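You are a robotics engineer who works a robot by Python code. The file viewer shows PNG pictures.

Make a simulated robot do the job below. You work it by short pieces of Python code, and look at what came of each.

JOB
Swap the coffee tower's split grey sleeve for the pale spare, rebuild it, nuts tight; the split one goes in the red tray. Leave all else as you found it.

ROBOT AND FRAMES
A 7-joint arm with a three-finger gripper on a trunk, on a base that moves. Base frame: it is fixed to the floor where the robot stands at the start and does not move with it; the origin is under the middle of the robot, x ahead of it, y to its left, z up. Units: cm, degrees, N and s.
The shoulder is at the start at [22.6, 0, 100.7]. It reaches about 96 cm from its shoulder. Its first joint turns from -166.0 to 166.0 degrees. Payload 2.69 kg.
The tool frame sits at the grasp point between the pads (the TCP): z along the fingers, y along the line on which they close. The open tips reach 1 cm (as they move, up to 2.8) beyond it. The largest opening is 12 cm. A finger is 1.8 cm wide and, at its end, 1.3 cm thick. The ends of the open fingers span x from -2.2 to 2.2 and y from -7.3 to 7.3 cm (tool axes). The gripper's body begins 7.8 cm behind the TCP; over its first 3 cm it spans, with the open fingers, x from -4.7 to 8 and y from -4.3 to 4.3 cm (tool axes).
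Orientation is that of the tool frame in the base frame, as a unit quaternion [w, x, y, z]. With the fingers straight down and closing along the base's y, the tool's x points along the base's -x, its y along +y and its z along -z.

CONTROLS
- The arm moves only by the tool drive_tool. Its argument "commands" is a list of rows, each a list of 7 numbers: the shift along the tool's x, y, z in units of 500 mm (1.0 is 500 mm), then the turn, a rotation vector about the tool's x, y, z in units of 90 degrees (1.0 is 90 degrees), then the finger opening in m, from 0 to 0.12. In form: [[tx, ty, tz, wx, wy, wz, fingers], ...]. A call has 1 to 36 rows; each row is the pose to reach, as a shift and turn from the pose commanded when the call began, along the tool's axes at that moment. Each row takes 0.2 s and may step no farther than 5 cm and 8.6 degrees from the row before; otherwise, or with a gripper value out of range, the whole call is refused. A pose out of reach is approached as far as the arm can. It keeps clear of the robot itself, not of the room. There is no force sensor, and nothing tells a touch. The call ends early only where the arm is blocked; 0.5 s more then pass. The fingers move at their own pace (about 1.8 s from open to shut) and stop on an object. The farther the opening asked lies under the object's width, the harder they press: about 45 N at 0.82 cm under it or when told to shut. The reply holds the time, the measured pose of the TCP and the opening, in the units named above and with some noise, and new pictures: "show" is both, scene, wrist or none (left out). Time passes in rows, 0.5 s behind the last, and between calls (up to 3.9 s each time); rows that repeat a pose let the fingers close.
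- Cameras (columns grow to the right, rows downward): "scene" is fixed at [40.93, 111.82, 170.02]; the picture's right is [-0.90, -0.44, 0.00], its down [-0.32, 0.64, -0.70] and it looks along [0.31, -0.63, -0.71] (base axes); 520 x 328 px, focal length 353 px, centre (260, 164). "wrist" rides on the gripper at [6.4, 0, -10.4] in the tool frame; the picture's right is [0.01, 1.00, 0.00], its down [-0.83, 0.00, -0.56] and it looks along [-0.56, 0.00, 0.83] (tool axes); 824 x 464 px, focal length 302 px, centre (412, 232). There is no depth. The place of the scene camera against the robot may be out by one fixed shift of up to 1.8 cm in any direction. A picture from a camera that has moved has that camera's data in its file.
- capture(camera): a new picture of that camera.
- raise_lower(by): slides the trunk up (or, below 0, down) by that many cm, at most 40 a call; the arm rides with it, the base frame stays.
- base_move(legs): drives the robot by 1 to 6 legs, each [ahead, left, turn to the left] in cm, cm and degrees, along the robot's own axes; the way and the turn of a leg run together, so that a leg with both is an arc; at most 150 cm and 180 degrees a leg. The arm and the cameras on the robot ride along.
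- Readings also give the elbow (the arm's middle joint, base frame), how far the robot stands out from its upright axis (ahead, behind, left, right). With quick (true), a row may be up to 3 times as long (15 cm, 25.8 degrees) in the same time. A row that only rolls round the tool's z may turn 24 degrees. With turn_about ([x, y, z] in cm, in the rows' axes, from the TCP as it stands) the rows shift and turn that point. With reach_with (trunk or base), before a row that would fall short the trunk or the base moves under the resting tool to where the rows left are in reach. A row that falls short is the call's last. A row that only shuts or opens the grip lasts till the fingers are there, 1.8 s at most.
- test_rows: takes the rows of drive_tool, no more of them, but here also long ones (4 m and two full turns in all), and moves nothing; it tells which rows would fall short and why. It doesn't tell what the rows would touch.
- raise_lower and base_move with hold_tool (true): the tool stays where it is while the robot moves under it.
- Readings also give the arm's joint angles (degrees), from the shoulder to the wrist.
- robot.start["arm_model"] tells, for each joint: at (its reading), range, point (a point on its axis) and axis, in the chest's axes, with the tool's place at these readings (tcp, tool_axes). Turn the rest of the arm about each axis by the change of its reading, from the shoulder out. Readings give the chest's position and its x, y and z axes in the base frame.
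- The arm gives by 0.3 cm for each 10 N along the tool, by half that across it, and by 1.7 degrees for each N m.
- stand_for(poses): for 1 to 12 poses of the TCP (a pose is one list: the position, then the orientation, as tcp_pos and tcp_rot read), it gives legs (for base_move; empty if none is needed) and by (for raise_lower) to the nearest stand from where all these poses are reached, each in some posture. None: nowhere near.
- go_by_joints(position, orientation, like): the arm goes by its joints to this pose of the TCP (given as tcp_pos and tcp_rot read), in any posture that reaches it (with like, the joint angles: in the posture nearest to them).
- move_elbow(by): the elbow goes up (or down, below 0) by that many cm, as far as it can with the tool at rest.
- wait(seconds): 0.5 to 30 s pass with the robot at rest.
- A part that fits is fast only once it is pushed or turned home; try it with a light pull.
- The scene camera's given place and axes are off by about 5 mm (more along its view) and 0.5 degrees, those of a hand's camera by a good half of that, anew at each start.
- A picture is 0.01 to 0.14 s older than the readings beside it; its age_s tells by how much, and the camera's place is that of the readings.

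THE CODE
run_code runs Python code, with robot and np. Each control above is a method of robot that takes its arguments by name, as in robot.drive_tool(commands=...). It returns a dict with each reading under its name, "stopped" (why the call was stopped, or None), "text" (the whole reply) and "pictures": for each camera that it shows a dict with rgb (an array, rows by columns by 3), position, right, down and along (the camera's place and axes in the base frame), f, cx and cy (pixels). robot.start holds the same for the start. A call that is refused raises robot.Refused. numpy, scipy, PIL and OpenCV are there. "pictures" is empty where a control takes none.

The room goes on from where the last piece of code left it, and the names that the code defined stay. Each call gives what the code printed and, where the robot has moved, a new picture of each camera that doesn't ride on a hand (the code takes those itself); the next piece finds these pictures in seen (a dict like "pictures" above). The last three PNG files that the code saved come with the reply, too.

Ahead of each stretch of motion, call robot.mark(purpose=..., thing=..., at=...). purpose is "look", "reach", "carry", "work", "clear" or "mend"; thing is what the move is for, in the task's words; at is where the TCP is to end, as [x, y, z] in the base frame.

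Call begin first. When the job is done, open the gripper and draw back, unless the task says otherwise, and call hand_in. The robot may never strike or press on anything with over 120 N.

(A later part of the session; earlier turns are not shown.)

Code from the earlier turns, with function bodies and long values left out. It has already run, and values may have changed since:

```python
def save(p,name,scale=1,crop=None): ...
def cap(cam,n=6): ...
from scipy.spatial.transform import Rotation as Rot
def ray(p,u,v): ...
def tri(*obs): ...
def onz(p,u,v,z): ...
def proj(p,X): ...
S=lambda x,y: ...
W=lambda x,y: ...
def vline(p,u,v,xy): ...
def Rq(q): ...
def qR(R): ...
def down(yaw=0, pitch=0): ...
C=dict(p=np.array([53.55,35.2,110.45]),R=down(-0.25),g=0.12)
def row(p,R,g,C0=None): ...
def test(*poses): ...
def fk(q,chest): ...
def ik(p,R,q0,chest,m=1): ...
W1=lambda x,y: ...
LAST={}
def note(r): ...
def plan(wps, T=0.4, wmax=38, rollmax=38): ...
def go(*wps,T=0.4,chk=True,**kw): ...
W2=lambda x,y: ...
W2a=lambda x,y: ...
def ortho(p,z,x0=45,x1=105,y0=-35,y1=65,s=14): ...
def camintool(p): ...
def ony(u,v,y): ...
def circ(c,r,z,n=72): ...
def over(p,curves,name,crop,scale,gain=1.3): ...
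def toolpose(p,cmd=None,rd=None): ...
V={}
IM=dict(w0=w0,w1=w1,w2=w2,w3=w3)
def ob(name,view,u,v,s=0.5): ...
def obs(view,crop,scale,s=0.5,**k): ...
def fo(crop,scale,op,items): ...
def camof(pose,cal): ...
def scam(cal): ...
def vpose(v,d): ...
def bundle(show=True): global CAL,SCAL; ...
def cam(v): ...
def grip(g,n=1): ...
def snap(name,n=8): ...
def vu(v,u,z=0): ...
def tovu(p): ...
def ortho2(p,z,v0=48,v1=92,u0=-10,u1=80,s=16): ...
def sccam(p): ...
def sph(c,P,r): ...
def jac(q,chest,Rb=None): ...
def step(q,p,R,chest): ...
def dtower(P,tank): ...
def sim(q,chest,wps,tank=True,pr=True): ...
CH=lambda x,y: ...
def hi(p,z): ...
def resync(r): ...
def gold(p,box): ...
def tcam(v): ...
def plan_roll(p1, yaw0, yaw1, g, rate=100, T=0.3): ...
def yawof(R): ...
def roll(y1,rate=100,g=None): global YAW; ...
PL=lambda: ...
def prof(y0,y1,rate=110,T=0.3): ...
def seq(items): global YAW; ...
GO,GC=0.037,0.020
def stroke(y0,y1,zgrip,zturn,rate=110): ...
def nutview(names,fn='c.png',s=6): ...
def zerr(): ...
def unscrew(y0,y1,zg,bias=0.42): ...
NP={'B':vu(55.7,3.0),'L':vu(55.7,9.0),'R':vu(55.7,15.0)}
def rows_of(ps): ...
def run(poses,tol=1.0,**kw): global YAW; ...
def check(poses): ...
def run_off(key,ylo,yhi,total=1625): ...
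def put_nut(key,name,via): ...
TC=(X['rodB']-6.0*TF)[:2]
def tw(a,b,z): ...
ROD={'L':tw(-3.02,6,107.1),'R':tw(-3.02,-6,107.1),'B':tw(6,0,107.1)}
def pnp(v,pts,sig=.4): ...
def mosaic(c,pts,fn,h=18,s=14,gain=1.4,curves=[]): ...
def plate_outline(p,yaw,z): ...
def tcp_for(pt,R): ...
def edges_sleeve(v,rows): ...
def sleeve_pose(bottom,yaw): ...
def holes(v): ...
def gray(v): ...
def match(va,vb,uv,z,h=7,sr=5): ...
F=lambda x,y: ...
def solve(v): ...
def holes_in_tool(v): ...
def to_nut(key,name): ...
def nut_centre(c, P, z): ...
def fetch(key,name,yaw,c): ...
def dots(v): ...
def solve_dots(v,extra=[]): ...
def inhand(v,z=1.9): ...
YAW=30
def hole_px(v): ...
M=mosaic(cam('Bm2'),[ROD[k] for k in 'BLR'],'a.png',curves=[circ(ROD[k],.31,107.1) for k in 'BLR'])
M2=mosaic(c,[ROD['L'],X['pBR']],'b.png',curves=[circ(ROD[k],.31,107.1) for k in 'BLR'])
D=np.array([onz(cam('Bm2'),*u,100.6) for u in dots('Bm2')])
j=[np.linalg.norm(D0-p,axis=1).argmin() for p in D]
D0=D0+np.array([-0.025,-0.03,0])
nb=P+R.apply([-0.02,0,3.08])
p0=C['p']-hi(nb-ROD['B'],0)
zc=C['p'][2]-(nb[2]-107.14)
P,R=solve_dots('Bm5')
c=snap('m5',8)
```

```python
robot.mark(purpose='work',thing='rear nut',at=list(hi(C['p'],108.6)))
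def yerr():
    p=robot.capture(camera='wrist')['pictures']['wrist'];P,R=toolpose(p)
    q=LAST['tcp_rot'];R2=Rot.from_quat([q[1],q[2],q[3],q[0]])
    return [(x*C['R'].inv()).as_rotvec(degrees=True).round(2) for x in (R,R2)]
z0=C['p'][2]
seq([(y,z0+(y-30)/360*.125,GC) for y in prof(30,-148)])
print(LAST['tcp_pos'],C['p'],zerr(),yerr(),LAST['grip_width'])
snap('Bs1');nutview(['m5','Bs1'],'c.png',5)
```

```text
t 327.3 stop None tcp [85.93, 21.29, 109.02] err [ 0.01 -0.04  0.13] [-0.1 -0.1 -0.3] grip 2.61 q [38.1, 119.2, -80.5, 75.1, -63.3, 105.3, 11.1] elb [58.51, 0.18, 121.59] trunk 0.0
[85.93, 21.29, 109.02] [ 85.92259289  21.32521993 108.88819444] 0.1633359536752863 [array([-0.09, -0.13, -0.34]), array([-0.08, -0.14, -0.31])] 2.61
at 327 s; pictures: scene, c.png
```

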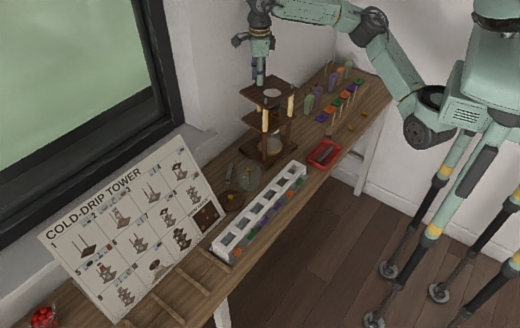

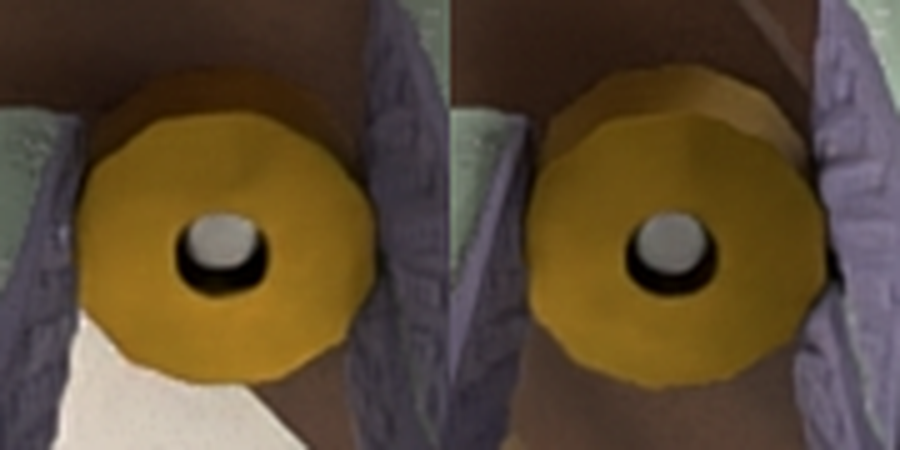

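```python
def stroke(y0,y1,zg,press=0.0,rate=110):
    z=C['p'][2];ya=YAW
    it=[(ya,z,GO)]+[(y,z+(zg-z)*(y-ya)/(y0-ya),GO) for y in prof(ya,y0)]+[(y0,zg,GC)]
    ys=prof(y0,y1,rate)
    it+=[(y,zg-press*min(1,(i+1)/5)+(y-y0)/360*.125,GC) for i,y in enumerate(ys)]
    return seq(it)
turned=178
for k in range(2):
    stroke(32,-148,108.92,press=0.06 if k==0 else 0.0);turned+=180
    print(turned,round(zerr(),2),yerr());snap('Bs%d'%turned)
nutview(['m5','Bs1','Bs358','Bs538','n1'],'c.png',4)
```

```text
t 333.6 stop None tcp [85.97, 21.24, 109.1] err [ 0.05 -0.09  0.3 ] [ 0.1 -0.2 -0.2] grip 2.61 q [38.0, 118.2, -79.7, 75.5, -64.3, 105.6, 11.5] elb [58.9, 0.09, 121.16] trunk 0.0
358 0.15 [array([-0.08, -0.17, -0.23]), array([ 0.06, -0.22, -0.2 ])]
t 339.4 stop None tcp [85.84, 21.19, 108.75] err [-0.08 -0.14 -0.11] [-0.3  0.3 -0.1] grip 2.61 q [38.2, 119.8, -82.0, 75.5, -62.3, 104.3, 10.6] elb [58.62, 0.35, 122.08] trunk 0.0
538 -0.11 [array([-0.3 ,  0.08, -0.21]), array([-0.31,  0.27, -0.09])]
at 339 s; pictures: scene, c.png
```

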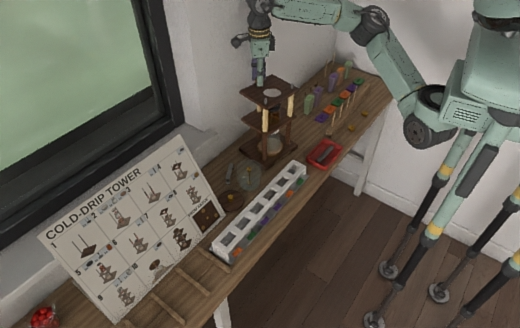

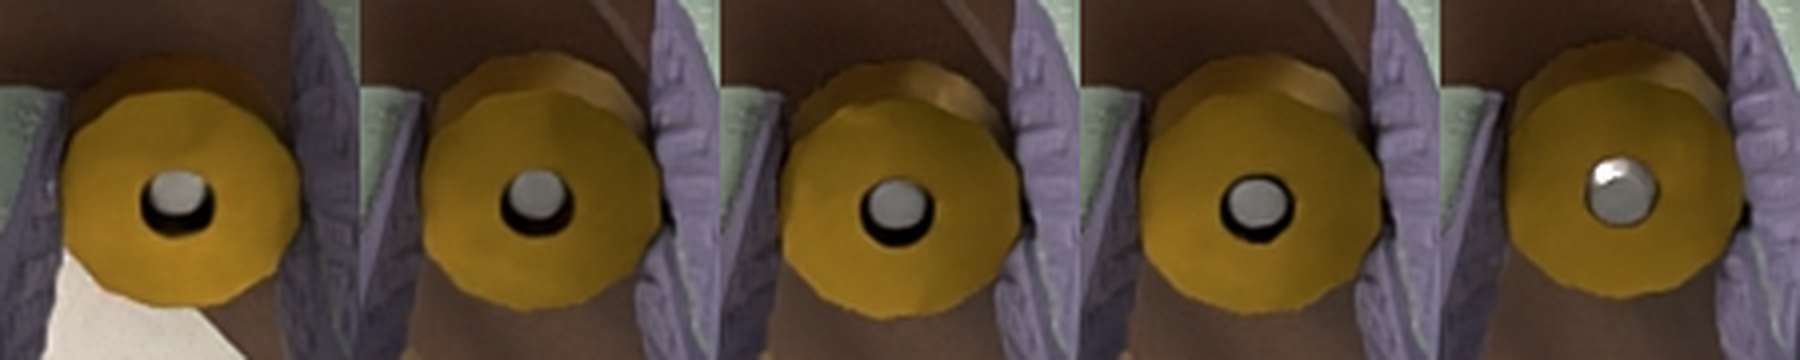

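```python
for k in range(4):
    stroke(32,-148,108.85-0.05*k);turned+=180
    ye=yerr();print(turned,round(zerr(),2),ye);snap('Bs%d'%turned)
    if (ye[0][2]+ye[1][2])/2>0.5: break
nutview([k for k in ['Bs718','Bs898','Bs1078','Bs1258','n1'] if k in IM],'c.png',4)
```

```text
t 345.7 stop None tcp [85.82, 21.17, 108.75] err [-0.1  -0.16 -0.04] [-0.1  0.2 -0.2] grip 2.61 q [38.0, 118.2, -79.8, 75.4, -64.1, 105.7, 11.3] elb [58.67, -0.22, 121.13] trunk 0.0
718 -0.03 [array([ 0.01,  0.15, -0.17]), array([-0.06,  0.22, -0.2 ])]
t 351.5 stop None tcp [85.81, 21.31, 108.59] err [-0.11 -0.02 -0.15] [-0.   0.1 -0.1] grip 2.61 q [38.5, 119.9, -82.0, 75.9, -62.2, 104.0, 10.7] elb [58.19, 0.57, 121.99] trunk 0.0
898 -0.06 [array([-0.31,  0.05, -0.19]), array([-0.03,  0.11, -0.06])]
t 357.5 stop None tcp [85.97, 21.28, 108.73] err [ 0.05 -0.05  0.04] [0.1 0.1 0. ] grip 2.61 q [38.2, 118.0, -79.7, 75.8, -64.2, 105.5, 11.3] elb [58.63, 0.05, 121.07] trunk 0.0
1078 0.02 [array([-0.01,  0.14, -0.  ]), array([0.08, 0.14, 0.05])]
t 363.5 stop None tcp [85.93, 21.29, 108.6] err [ 0.01 -0.04 -0.04] [-0.   0.1 -0.1] grip 2.61 q [38.5, 119.9, -82.1, 75.9, -62.1, 103.9, 10.6] elb [58.47, 0.19, 122.1] trunk 0.0
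1258 0.01 [array([-0.17,  0.16, -0.17]), array([-0.03,  0.11, -0.09])]
at 363 s; pictures: scene, c.png
```

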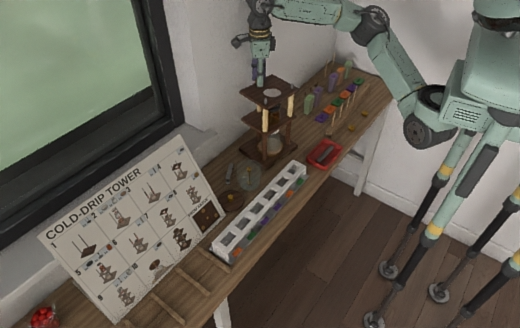

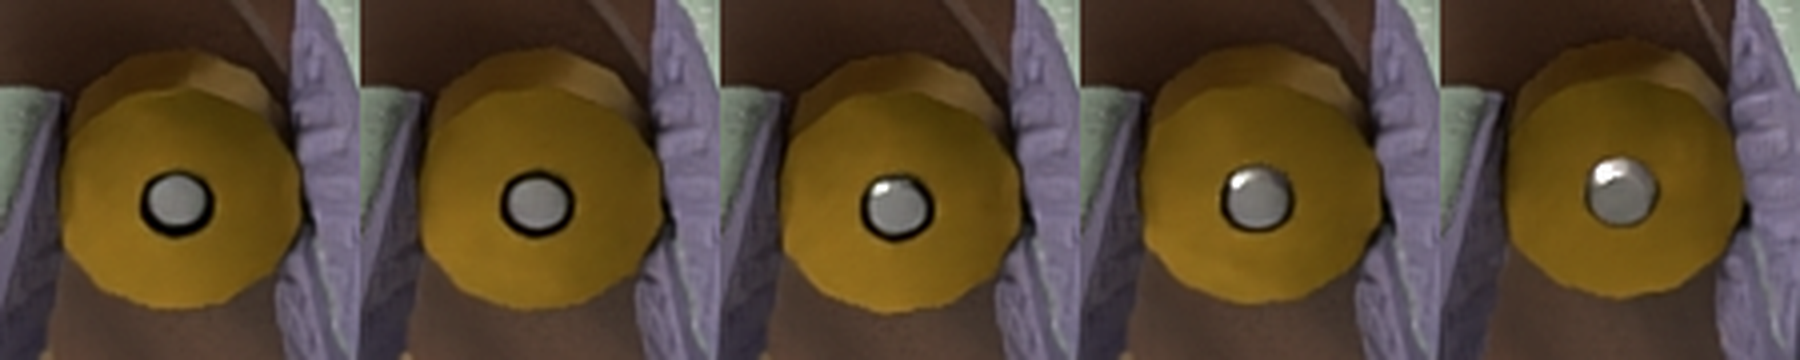

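```python
def turn_to(y1,rate=90):
    y0=YAW;z=C['p'][2]
    return seq([(y,z+(y-y0)/360*.125,C['g']) for y in prof(y0,y1,rate)])
def lag():
    ye=yerr();return round((ye[0][2]+ye[1][2])/2,2)
stroke(32,-58,108.68);turned+=90
print(turned,lag(),round(zerr(),2))
while lag()<0.5 and YAW>-147:
    turn_to(YAW-45);turned+=45;print(turned,lag(),round(zerr(),2))
snap('Bs%d'%turned)
nutview(['Bs1258','Bs%d'%turned,'n1'],'c.png',5)
```

```text
t 368.7 stop None tcp [85.87, 21.31, 108.68] err [-0.05 -0.02  0.03] [ 0.1  0.1 -0.2] grip 2.61 q [37.3, 115.0, -76.0, 75.7, -68.1, 108.6, -77.3] elb [59.72, -0.01, 119.53] trunk 0.0
1348 -0.1 -0.01
t 369.9 stop None tcp [85.89, 21.31, 108.67] err [-0.03 -0.02  0.04] [0.  0.2 0.1] grip 2.61 q [38.1, 118.6, -80.5, 75.6, -63.6, 105.2, -34.0] elb [58.58, 0.12, 121.34] trunk 0.0
1393 0.04 0.01
t 371.2 stop None tcp [85.9, 21.29, 108.65] err [-0.02 -0.04  0.03] [ 0.1  0.  -0.2] grip 2.61 q [38.1, 118.1, -79.9, 75.7, -64.2, 105.5, 11.4] elb [58.99, 0.04, 121.13] trunk 0.0
1438 -0.17 -0.02
at 371 s; pictures: scene, c.png
```

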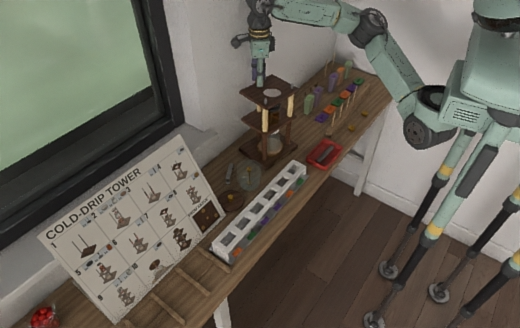

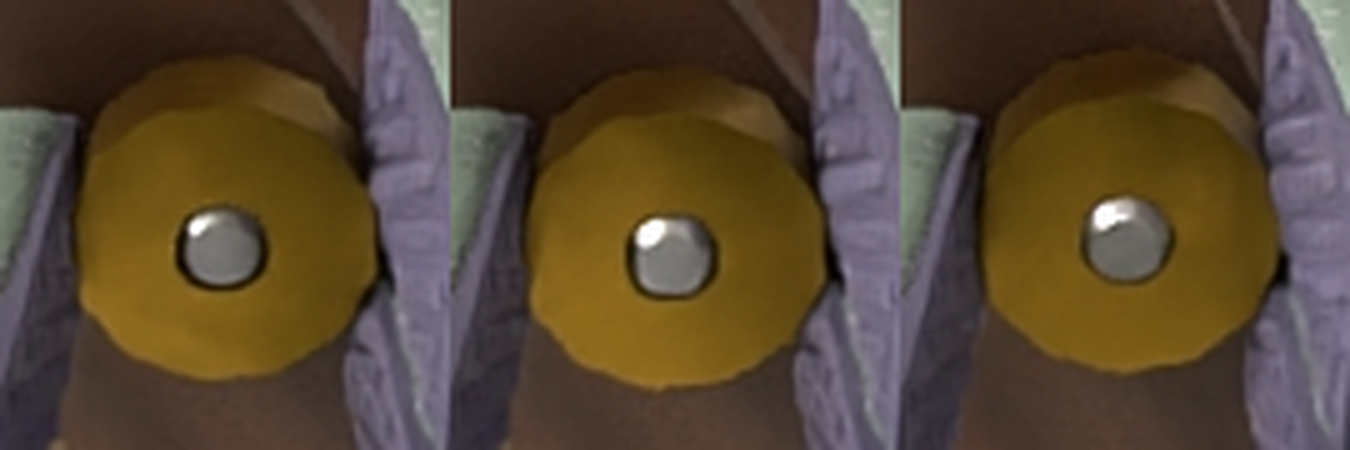

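```python
from scipy.ndimage import map_coordinates
def nutphase(v,show=False):
    c=tcam(v);im=IM[v]['rgb'].astype(float)
    ctr=onz(c,414.5,201.0,1.58)
    th=np.radians(np.arange(0,360,2));rs=np.arange(1.0,1.8,0.01);out=[]
    yel=im[...,0]+im[...,1]-2*im[...,2]
    for t in th:
        uv=np.array([proj(c,ctr+[r*np.cos(t),r*np.sin(t),0]) for r in rs[[0,-1]]])
        s=np.linspace(0,1,len(rs));u=uv[0,0]+(uv[1,0]-uv[0,0])*s-.5;w=uv[0,1]+(uv[1,1]-uv[0,1])*s-.5
        a=map_coordinates(yel,[w,u],order=1);g=-np.gradient(a);g=np.clip(g,0,None)**3
        out.append((g*rs).sum()/g.sum())
    out=np.array(out)
    from scipy.ndimage import gaussian_filter1d as gf
    hp=np.clip(out-gf(out,7,mode='wrap'),-.04,.04)
    return {n:(round(abs((hp*np.exp(-1j*n*th)).mean())*1000,1),round(np.degrees(np.angle((hp*np.exp(1j*n*th)).mean()))/n,1)) for n in (10,12,14,16)}
for v in ['m5','Bs1','Bs1258','Bs1438','n1']: print(v,nutphase(v))
```

```text
m5 {10: (np.float64(0.4), np.float64(-14.5)), 12: (np.float64(7.1), np.float64(8.8)), 14: (np.float64(0.8), np.float64(-4.3)), 16: (np.float64(2.8), np.float64(-5.3))}
Bs1 {10: (np.float64(3.1), np.float64(-6.1)), 12: (np.float64(5.0), np.float64(8.2)), 14: (np.float64(1.1), np.float64(2.7)), 16: (np.float64(1.3), np.float64(-2.1))}
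Bs1258 {10: (np.float64(0.8), np.float64(-0.6)), 12: (np.float64(5.1), np.float64(8.0)), 14: (np.float64(0.8), np.float64(-6.7)), 16: (np.float64(2.1), np.float64(1.8))}
Bs1438 {10: (np.float64(2.5), np.float64(-7.7)), 12: (np.float64(6.7), np.float64(8.2)), 14: (np.float64(1.7), np.float64(6.2)), 16: (np.float64(0.8), np.float64(-7.1))}
n1 {10: (np.float64(1.4), np.float64(0.4)), 12: (np.float64(3.5), np.float64(0.3)), 14: (np.float64(0.3), np.float64(7.3)), 16: (np.float64(0.7), np.float64(10.2))}
at 371 s; pictures: none, as the robot has not moved
```

```python
def ph(v): return float(nutphase(v)[12][1])
def report(key):
    v='%ss%d'%(key,turned);snap(v,6);l=lag();p=ph(v);print('>>',turned,'lag',l,'phase',p,'zerr',round(zerr(),2),'w',LAST['grip_width']);return l,p
stroke(32,-8,108.65);turned+=40
l,p=report('B')
while l<0.4 and abs(p-8.2)<3 and YAW>-147:
    d=min(40,YAW+148);turn_to(YAW-d);turned+=d;l,p=report('B')
nutview(['Bs1438','Bs%d'%turned,'n1'],'c.png',5)
```

```text
t 376.0 stop None tcp [86.15, 21.26, 108.61] err [ 0.23 -0.07 -0.03] [ 0.1 -0.   0.4] grip 2.61 q [36.7, 112.4, -73.1, 75.8, -71.1, 110.7, -126.8] elb [60.22, -0.12, 118.71] trunk 0.0
>> 1478 lag 0.44 phase -0.7 zerr -0.01 w 2.61
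at 376 s; pictures: scene, c.png
```

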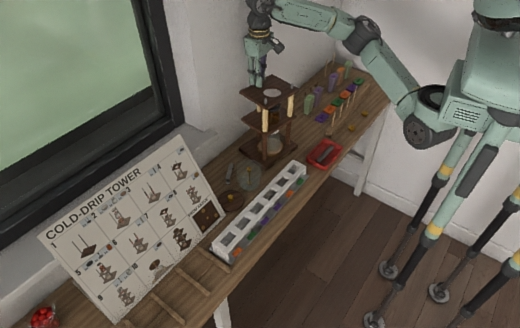

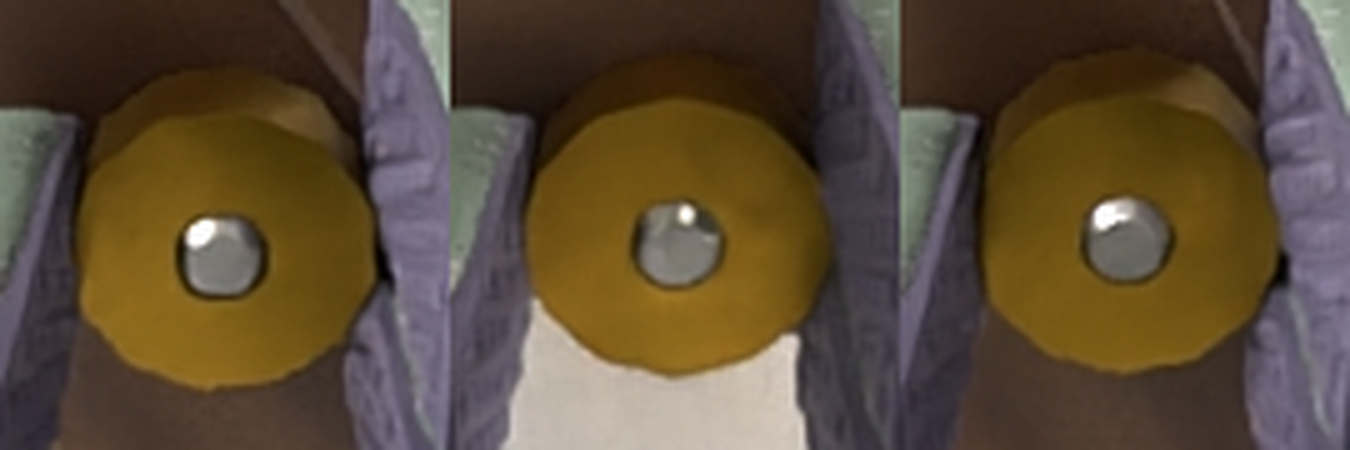

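```python
turn_to(YAW-14,40);turned+=14;l,p=report('B');print(yerr())
nutview(['Bs1478','Bs%d'%turned,'n1'],'c.png',5)
```

```text
t 377.3 stop None tcp [85.97, 21.08, 108.64] err [ 0.05 -0.25  0.01] [-0.   0.4 -0. ] grip 2.67 q [36.9, 113.4, -74.4, 75.7, -69.8, 110.0, -112.8] elb [60.11, 0.14, 118.77] trunk 0.0
>> 1492 lag -0.03 phase -14.2 zerr 0.03 w 2.67
[array([-0.13,  0.17, -0.06]), array([-0.05,  0.36, -0.01])]
at 377 s; pictures: scene, c.png
```

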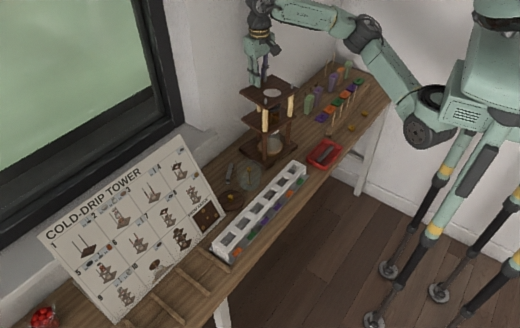

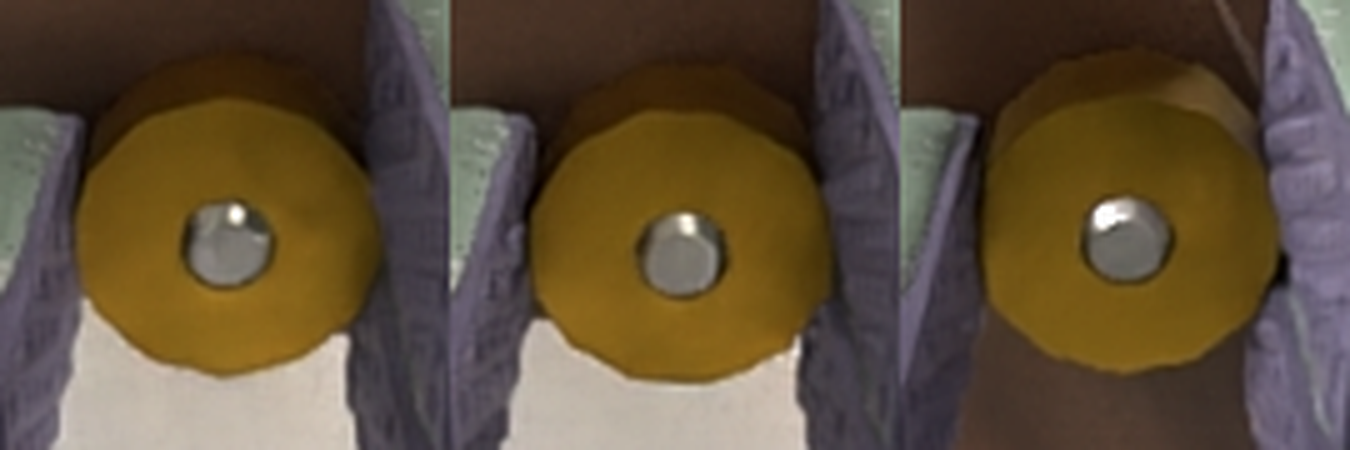

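```python
def wphase(v):
    return round((yawof(V[v][1])+180-ph(v))%30,1)
z=C['p'][2];seq([(y,z,0.012) for y in prof(YAW,YAW-20,35)]);turned+=20;l,p=report('B');print(yerr())
print([(v,round(yawof(V[v][1]),1),wphase(v)) for v in ['n0','n1','Bs1438','Bs1478','Bs1492','Bs%d'%turned]])
nutview(['Bs1492','Bs%d'%turned,'n1'],'c.png',5)
```

```text
t 378.5 stop None tcp [85.79, 21.35, 108.69] err [-0.13  0.02  0.06] [-0.3  0.2  0.3] grip 2.6 q [37.2, 114.9, -76.1, 75.8, -67.9, 108.7, -93.4] elb [59.71, 0.07, 119.52] trunk 0.0
>> 1512 lag 0.27 phase 1.6 zerr 0.02 w 2.6
[array([-0.22,  0.25,  0.27]), array([-0.28,  0.23,  0.27])]
[('n0', np.float64(-138.0), np.float64(10.7)), ('n1', np.float64(-138.0), np.float64(11.7)), ('Bs1438', np.float64(-148.1), np.float64(23.7)), ('Bs1478', np.float64(-7.7), np.float64(23.0)), ('Bs1492', np.float64(-22.0), np.float64(22.2)), ('Bs1512', np.float64(-41.8), np.float64(16.6))]
at 378 s; pictures: scene, c.png
```

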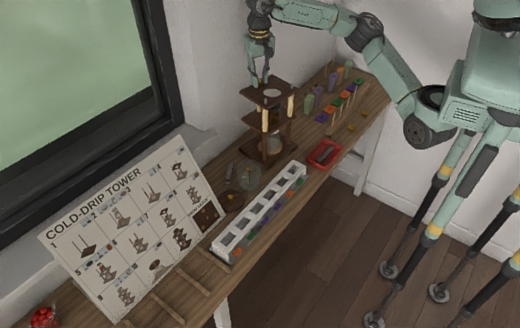

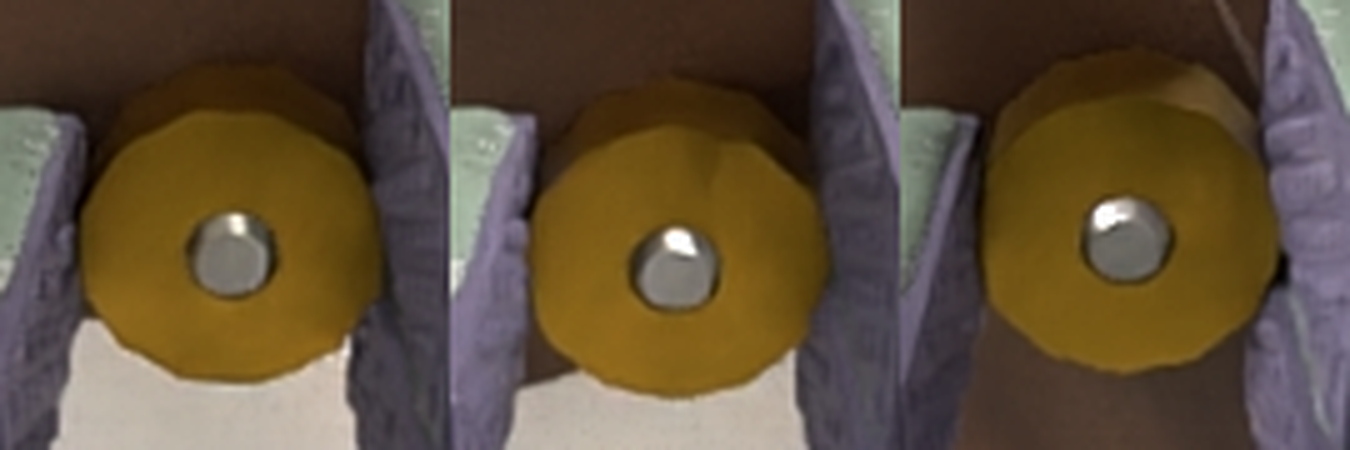

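```python
z=C['p'][2];seq([(y,z,0.012) for y in prof(YAW,YAW-36,45)]);turned+=36;l,p=report('B');print(yerr())
print([(v,round(yawof(V[v][1]),1),wphase(v)) for v in ['Bs1512','Bs%d'%turned]])
nutview(['Bs1512','Bs%d'%turned,'n1'],'c.png',5)
```

```text
t 380.0 stop None tcp [85.88, 21.27, 108.57] err [-0.04 -0.06 -0.06] [-0.1  0.1  0.3] grip 2.63 q [38.1, 117.7, -79.6, 75.8, -64.5, 105.8, -58.7] elb [59.03, 0.07, 121.04] trunk 0.0
>> 1548 lag 0.24 phase 2.0 zerr -0.05 w 2.63
[array([-0.  ,  0.26,  0.14]), array([-0.09,  0.07,  0.34])]
[('Bs1512', np.float64(-41.8), np.float64(16.6)), ('Bs1548', np.float64(-77.8), np.float64(10.2))]
at 380 s; pictures: scene, c.png
```

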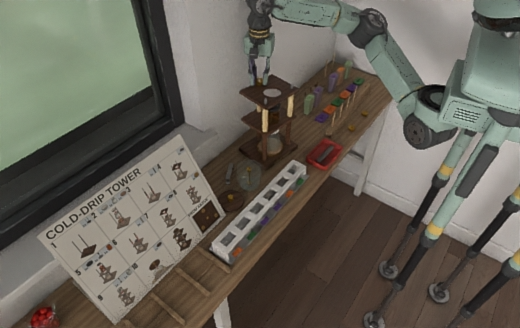

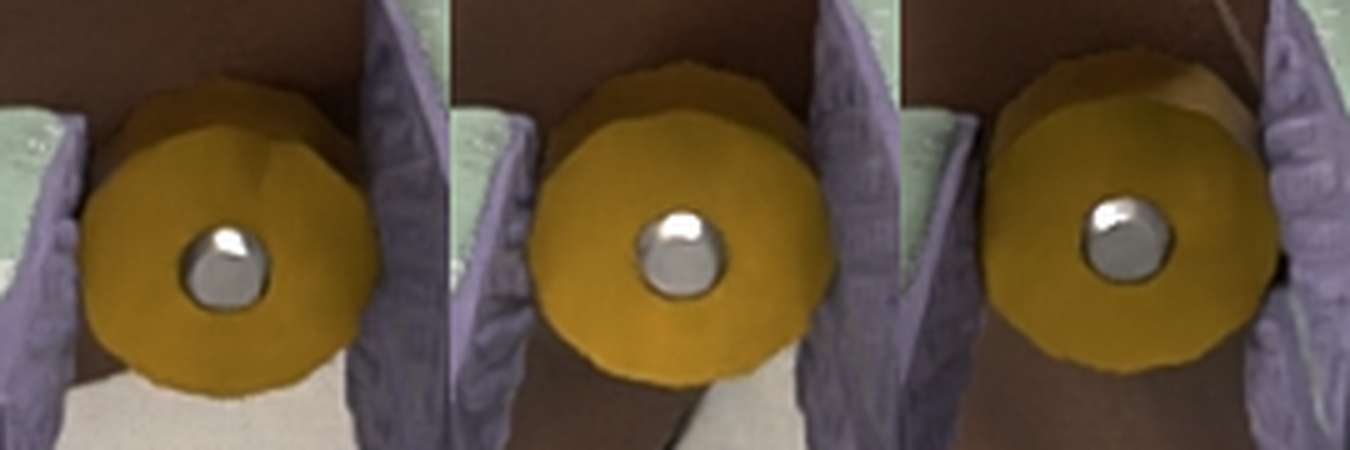

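```python
z=C['p'][2];seq([(y,z,0.012) for y in prof(YAW,YAW-12,35)]);turned+=12;l,p=report('B');print(yerr())
print([(v,round(yawof(V[v][1]),1),wphase(v)) for v in ['Bs1548','Bs%d'%turned]])
nutview(['Bs1548','Bs%d'%turned,'n1'],'c.png',5)
```

```text
t 381.5 stop None tcp [85.97, 21.22, 108.62] err [ 0.05 -0.11 -0.01] [0.2 0.3 0.3] grip 2.63 q [38.3, 118.7, -80.7, 75.8, -63.2, 104.8, -47.4] elb [58.58, -0.18, 121.38] trunk 0.0
>> 1560 lag 0.36 phase -14.2 zerr -0.05 w 2.63
[array([0.17, 0.26, 0.39]), array([0.16, 0.32, 0.32])]
[('Bs1548', np.float64(-77.8), np.float64(10.2)), ('Bs1560', np.float64(-89.8), np.float64(14.4))]
at 382 s; pictures: scene, c.png
```

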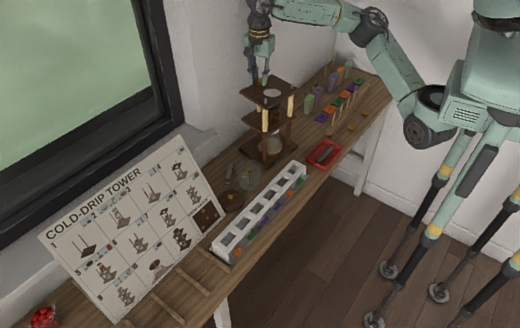

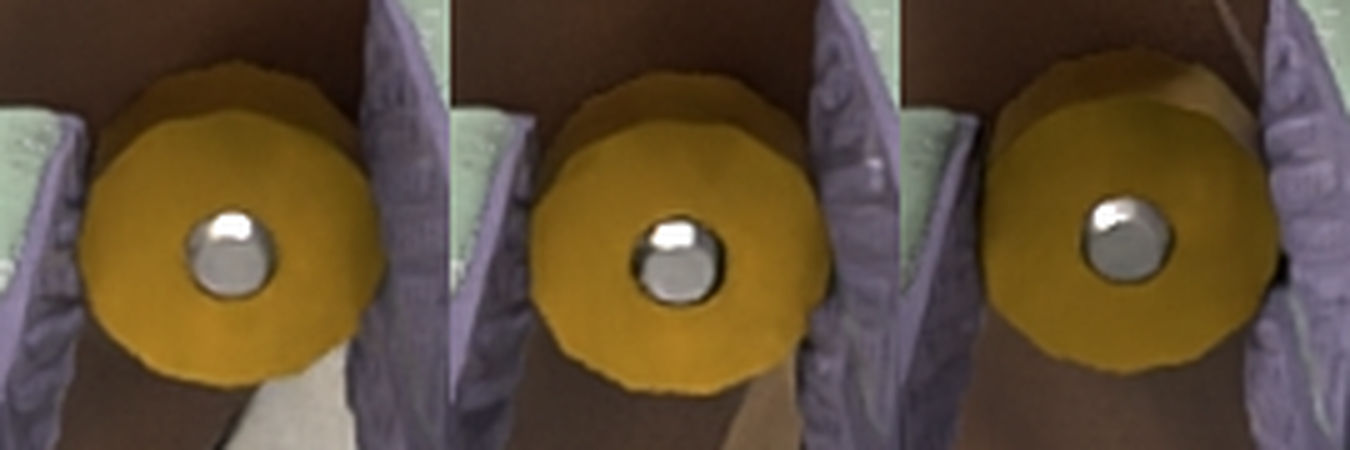

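```python
robot.mark(purpose='clear',thing='rear nut',at=list(hi(C['p'],112.5)))
grip(0.042)
def to_nut2(key,name):
    robot.mark(purpose='reach',thing=name,at=list(hi(NP[key],82.2)))
    y0=YAW;dy=-11.3-y0
    wps=[dict(p=hi(C['p'],112.3),R=down(y0+dy*.08),w=42,v=8),dict(p=hi(vu(61,23),112),R=down(y0+dy*.5),w=42,v=20),dict(p=hi(NP[key],97),R=down(y0+dy*.88),w=42,v=22),dict(p=hi(NP[key],88),R=down(-11.3),w=42,v=14),dict(p=hi(NP[key],84.5),v=8)]
    return wps
wps=to_nut2('L','left nut')
ps=plan(wps,0.4);print(len(ps));print(check(ps))
for a in ps[::2]: print(np.round(a[0],1),round(yawof(a[1])),np.round(tovu(a[0]),1))
```

```text
t 382.9 stop None tcp [85.81, 21.11, 108.7] err [-0.11 -0.22  0.07] [-0.2  0.1 -0.2] grip 4.17 q [38.2, 119.0, -80.9, 75.8, -63.4, 104.9, -46.9] elb [58.33, 0.21, 121.55] trunk 0.0
21
every row is in reach
[ 85.9  21.3 109.1] -89 [80.1 37.8]
[ 85.4  21.1 111.7] -84 [79.6 37.4]
[ 80.1  18.4 112.2] -75 [74.9 33.8]
[ 73.   14.9 112.1] -64 [68.7 28.9]
[ 66.1  11.3 111.8] -53 [62.6 24.1]
[ 62.    6.8 107.6] -42 [59.4 18.9]
[ 58.7   1.7 101.4] -30 [57.3 13.1]
[56.5 -2.  95.5] -19 [55.8  9.1]
[56.4 -2.1 90.1] -13 [55.7  9. ]
[56.4 -2.1 86.2] -11 [55.7  9. ]
[56.4 -2.1 84.5] -11 [55.7  9. ]
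at 383 s; pictures: scene
```

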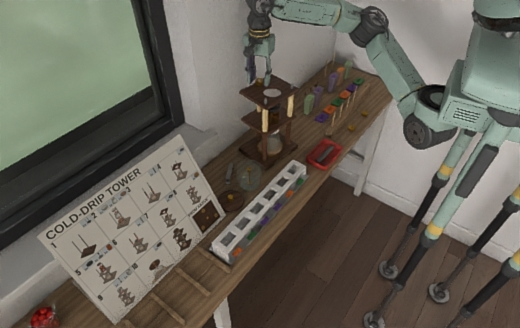

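```python
run(ps);c=snap('NL')
P=nut_centre(c,NP['L'],80.6);b=V['NL'][0]-C['p'];print('nut',P,'bias',b.round(2),NP['L'])
u,v=proj(c,P)
over(c,[P,circ(P,1.4)],'a.png',(int(u)-60,int(v)-45,int(u)+60,int(v)+45),8)
save(c['rgb'],'b.png',1.3)
```

```text
t 387.5 stop None tcp [56.25, -2.14, 84.56] err [-0.13 -0.05  0.06] [ 0.1  0.1 -0.1] grip 4.17 q [108.1, 94.4, -82.7, 140.1, -81.5, 91.3, -136.8] elb [24.15, -18.18, 106.71] trunk 0.0
nut [56.42 -2.22 80.6 ] bias [-0.05 -0.01  0.03] [56.38375178 -2.08866831  0.        ]
Traceback (most recent call last):
  File "code96", line 4, in <module>
    over(c,[P,circ(P,1.4)],'a.png',(int(u)-60,int(v)-45,int(u)+60,int(v)+45),8)
              ~~~~^^^^^^^
TypeError: circ() missing 1 required positional argument: 'z'
at 387 s; pictures: scene
```

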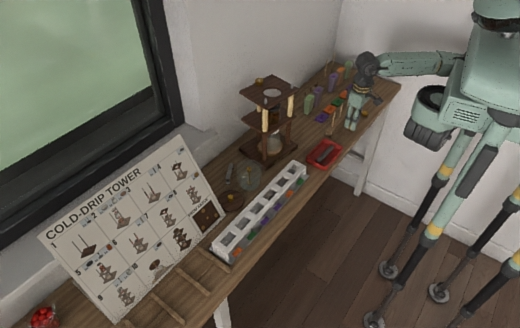

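```python
over(c,[P,circ(P,1.4,80.6),circ(P,1.4,79.1)],'a.png',(int(u)-60,int(v)-45,int(u)+60,int(v)+45),8)
save(c['rgb'],'b.png',1.3)
```

```text
at 387 s; pictures: a.png, b.png
```

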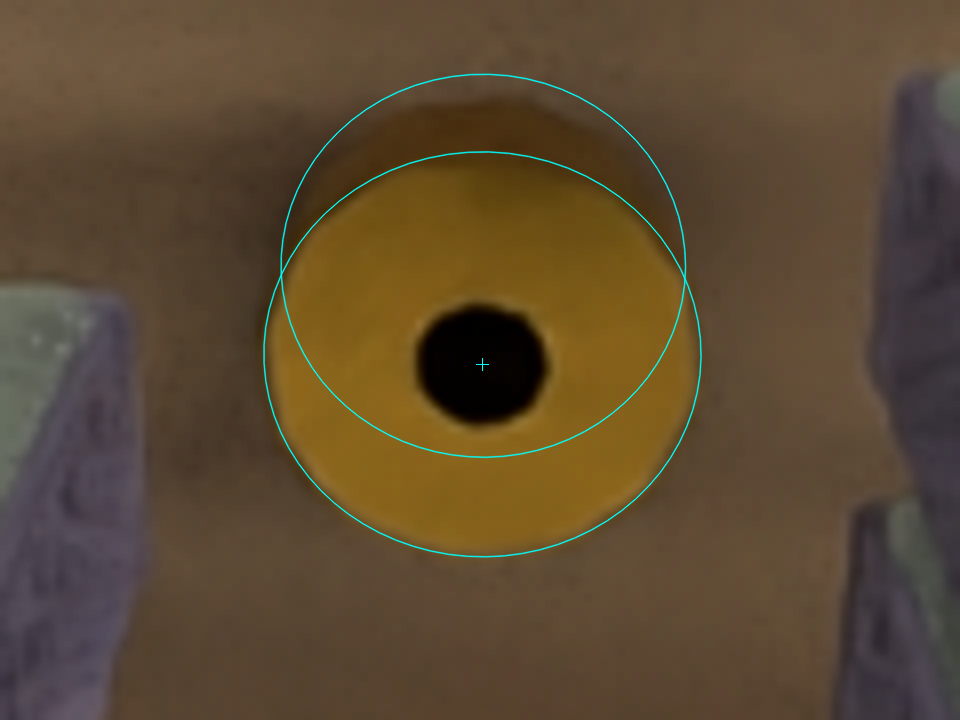

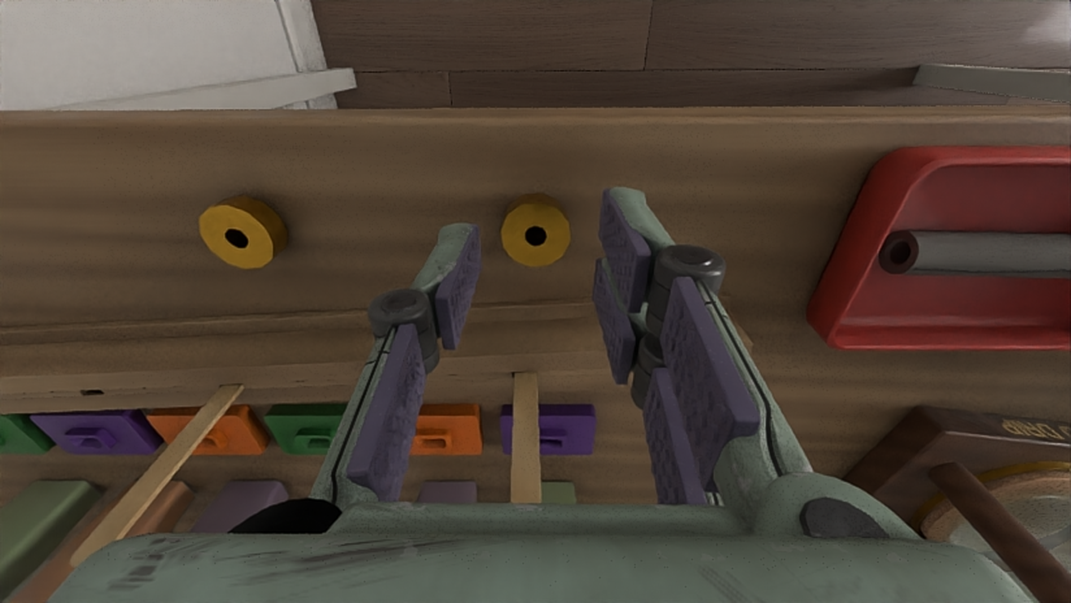

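```python
P=nut_centre(c,NP['L'],80.5);b=V['NL'][0]-C['p'];print(P,b)
go(dict(p=hi(P-b,82.22-b[2]),v=3,g=0.038))
grip(GC);snap('GL');h=hole_px('GL');print(h,onz(tcam('GL'),*h,V['GL'][0][2]-80.6),V['GL'][0])
nutview(['m5','GL'],'c.png',6)
```

```text
[56.47 -2.23 80.5 ] [-0.05019724 -0.0108223   0.02683389]
t 388.9 stop None tcp [56.62, -2.24, 82.36] err [ 0.1  -0.02  0.17] [ 0.1  0.1 -0.1] grip 3.78 q [107.8, 93.0, -86.6, 140.0, -85.3, 89.9, -136.8] elb [24.14, -18.52, 105.58] trunk 0.0
t 390.1 stop None tcp [56.48, -2.16, 82.27] err [-0.04  0.06  0.08] [ 0.1  0.1 -0.1] grip 2.6 q [108.0, 93.0, -86.6, 140.1, -85.3, 89.9, -136.9] elb [24.06, -18.15, 105.76] trunk 0.0
[414.45552666 198.18513221] [0.12 0.   1.63] [56.50353466 -2.2240151  82.22860181]
at 390 s; pictures: scene, c.png
```

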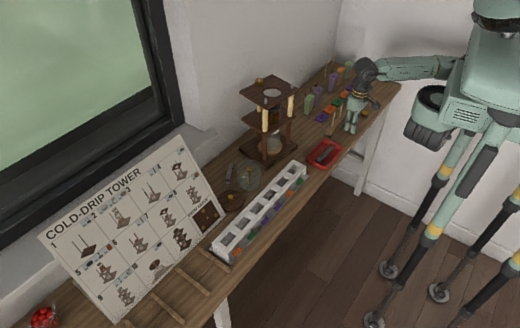

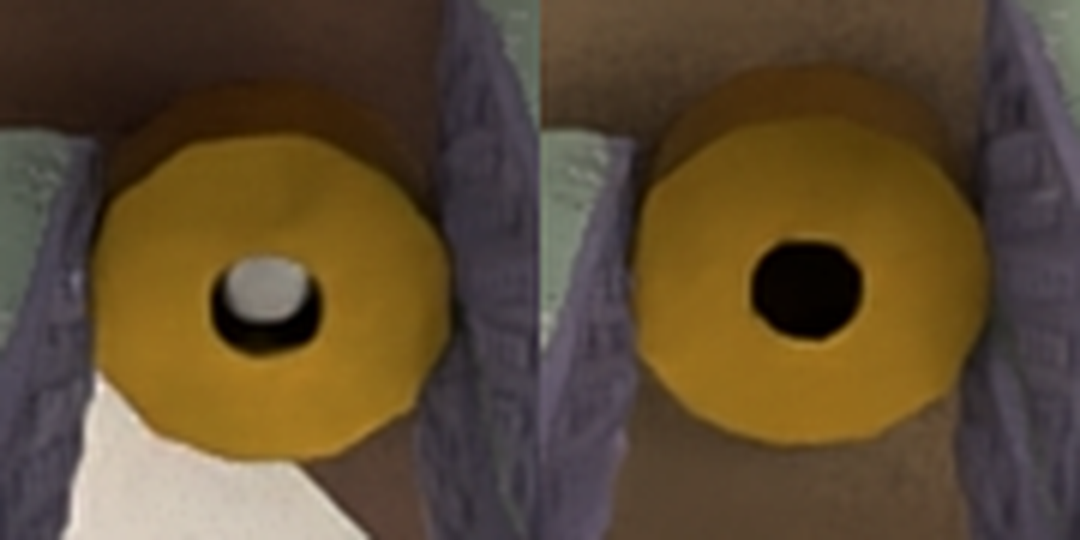

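```python
def inhand_off(v,zt):
    return onz(tcam(v),*hole_px(v),zt)
ZT=1.63;off=inhand_off('GL',ZT)
def aim(key,yaw,z,off): return hi(ROD[key]-down(yaw).apply([off[0],off[1],0])[:len(ROD[key])],z)
robot.mark(purpose='carry',thing='left nut',at=list(hi(ROD['L'],109.1)))
yw=50
wps=[dict(p=hi(C['p'],86),v=8),dict(p=hi(C['p'],97),v=20,R=down(-5)),dict(p=hi(vu(61,24),113.6),R=down(22),v=22),dict(p=aim('L',yw,114.2,off),R=down(yw),v=16),dict(p=aim('L',yw,113.4,off),v=4)]
go(*wps);c=snap('HL',16)
print(hole_px('HL'),V['HL'][0]-C['p'],ROD['L'])
over(c,[circ(ROD['L'],.4,107.14),circ(ROD['L'],.4,105.5),circ(ROD['B'],1.4,107.0),circ(TC,3,105.5)],'a.png',(0,0,824,464),1.5)
M=mosaic(c,[hi(ROD['L'],106.4),hi(ROD['B'],107.14)],'b.png',h=22,s=14,curves=[circ(ROD['L'],.4,107.14),circ(ROD['L'],.4,105.5),circ(ROD['B'],.4,107.14)])
```

```text
t 394.6 stop None tcp [79.71, 29.99, 113.52] err [ 0.2  -0.04  0.12] [-0.1  0.2  0.1] grip 2.6 q [31.3, 119.3, -70.8, 79.9, -62.1, 111.8, -171.1] elb [59.77, 3.54, 122.07] trunk 0.0
[415.88245931 198.10985533] [ 0.14159857 -0.04047406  0.07843651] [ 79.43183239  29.9399208  107.14      ]
at 395 s; pictures: scene, a.png, b.png
```

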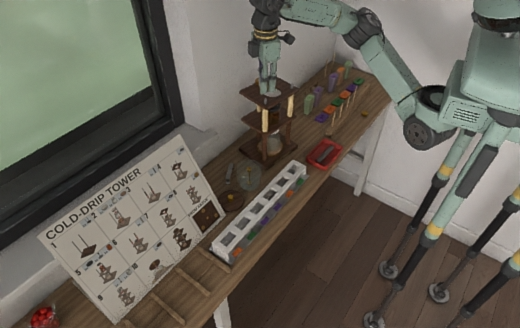

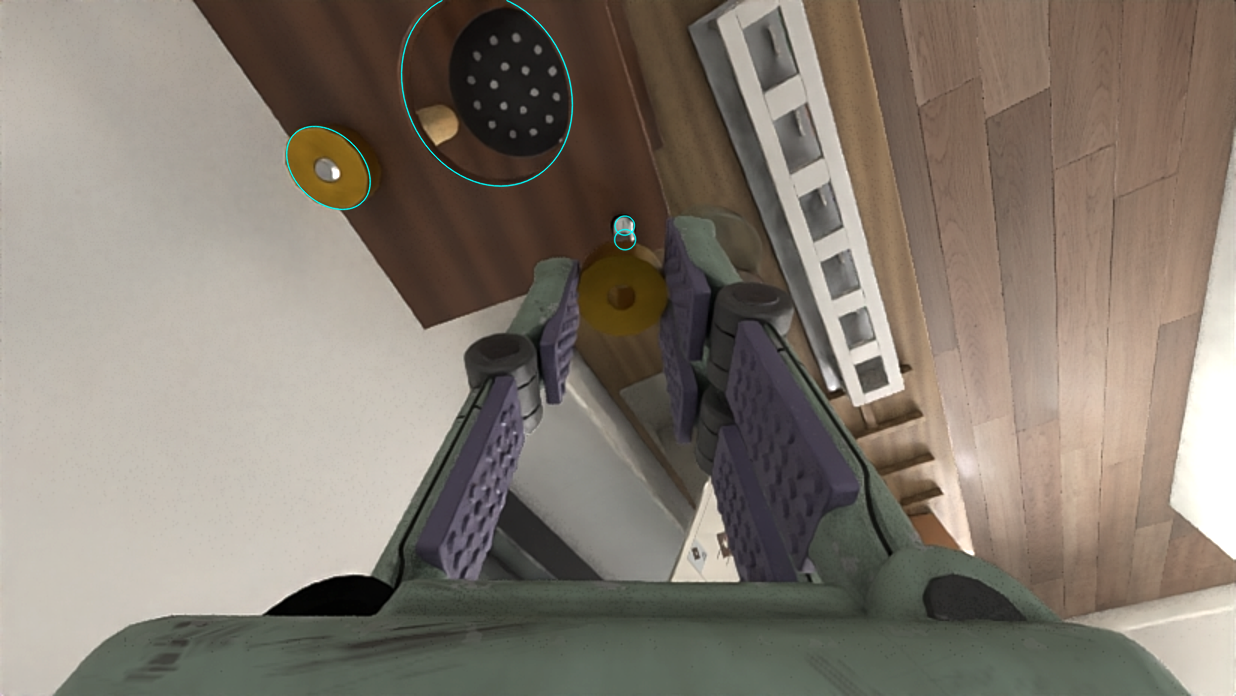

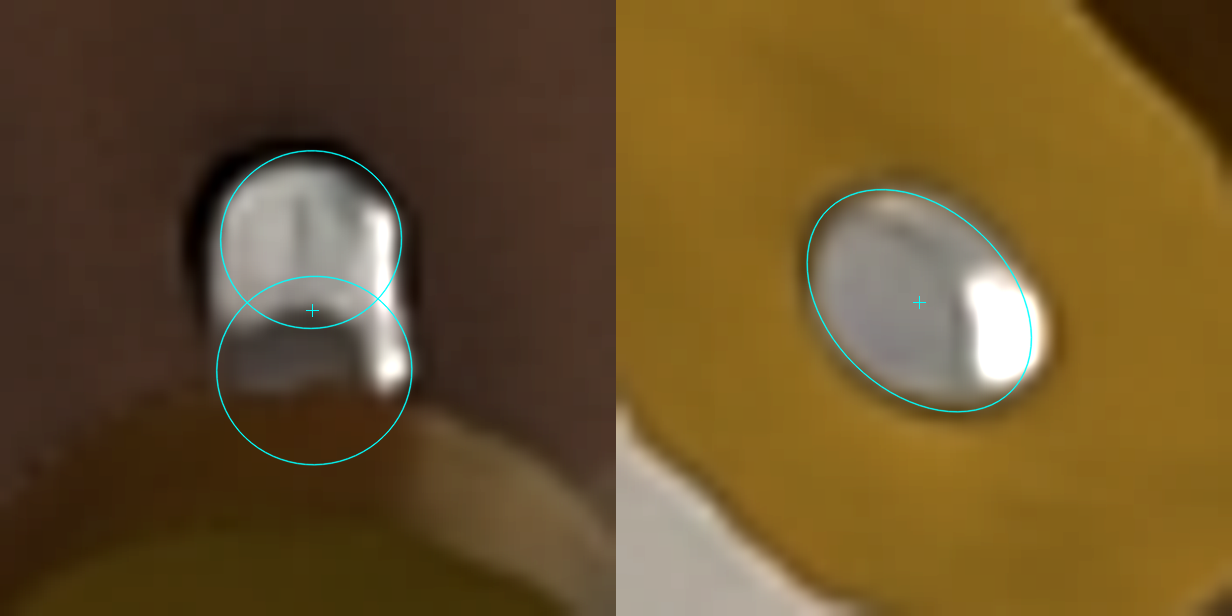

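```python
ex=[(hi(ROD['L'],105.5),M(0,303,250)),(hi(ROD['B'],107.1),M(1,926,298))]
P,R=solve_dots('HL',ex)
def nutpos(P,R,off,zb): return P+R.apply([off[0],off[1],zb])
ZB=ZT+1.5
print('nut bottom',nutpos(P,R,off,ZB).round(3),'rod',ROD['L'])
e=(nutpos(P,R,off,ZB)-ROD['L'])[:2];print('err',e)
nutview(['GL','HL'],'c.png',6)
```

```text
18 dots
HL actual-cmd [ 0.108 -0.032  0.093] [0.   0.15 0.01] res [ 0.2  0.2  0.   0.3  0.3  0.   0.2 -0.  -0.1  0.1 -0.1 -0.2  0.1 -0.1
  0.1  0.  -0.   0.2 -0.  -0.1 -0.  -0.6 -0.5  0.2]
nut bottom [ 79.532  29.909 110.363] rod [ 79.43183239  29.9399208  107.14      ]
err [ 0.09985389 -0.03136786]
at 395 s; pictures: c.png
```

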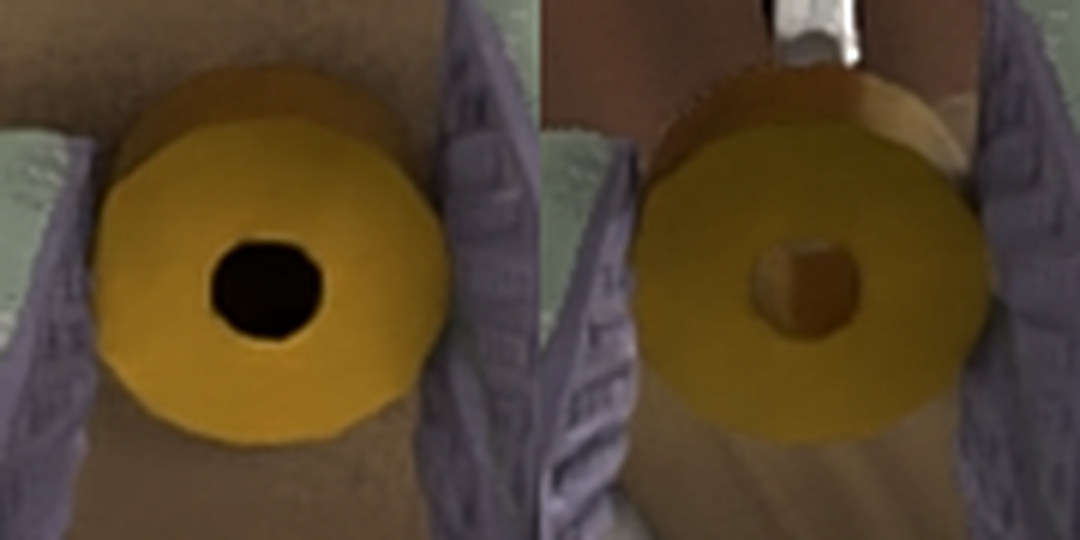

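```python
go(dict(p=hi(C['p'][:2]-0.7*e,110.5),v=3.5));c=snap('HL1',16)
P,R=solve_dots('HL1');nb=nutpos(P,R,off,ZB);e=(nb-ROD['L'])[:2];print('nut bottom',nb.round(3),'err',e, 'reading',V['HL1'][0]-C['p'])
c=cam('HL1')
over(c,[circ(ROD['L'],.4,107.14),circ(ROD['B'],1.4,107.0),circ(TC,3,105.5)]+[d for d in D0],'a.png',(100,0,500,260),3)
M=mosaic(c,[hi(ROD['B'],107.14)],'b.png',h=22,s=14,curves=[circ(ROD['B'],.4,107.14)])
```

```text
t 396.4 stop None tcp [79.39, 30.03, 110.73] err [-0.05 -0.02  0.23] [-0.   0.1 -0.2] grip 2.6 q [32.9, 116.9, -71.3, 84.8, -63.1, 109.2, -169.2] elb [60.54, 2.24, 120.63] trunk 0.0
18 dots
HL1 actual-cmd [-0.045 -0.045  0.091] [-0.04  0.15 -0.16] res [ 0.2  0.2 -0.1  0.2  0.1  0.2 -0.1 -0.4 -0.   0.2 -0.  -0.2  0.1 -0.4
 -0.2 -0.1 -0.3  0.4  0.3  0.1]
nut bottom [ 79.308  29.915 107.461] err [-0.12339249 -0.02515891] reading [-0.01571866 -0.04714573  0.07746974]
at 396 s; pictures: scene, a.png, b.png
```

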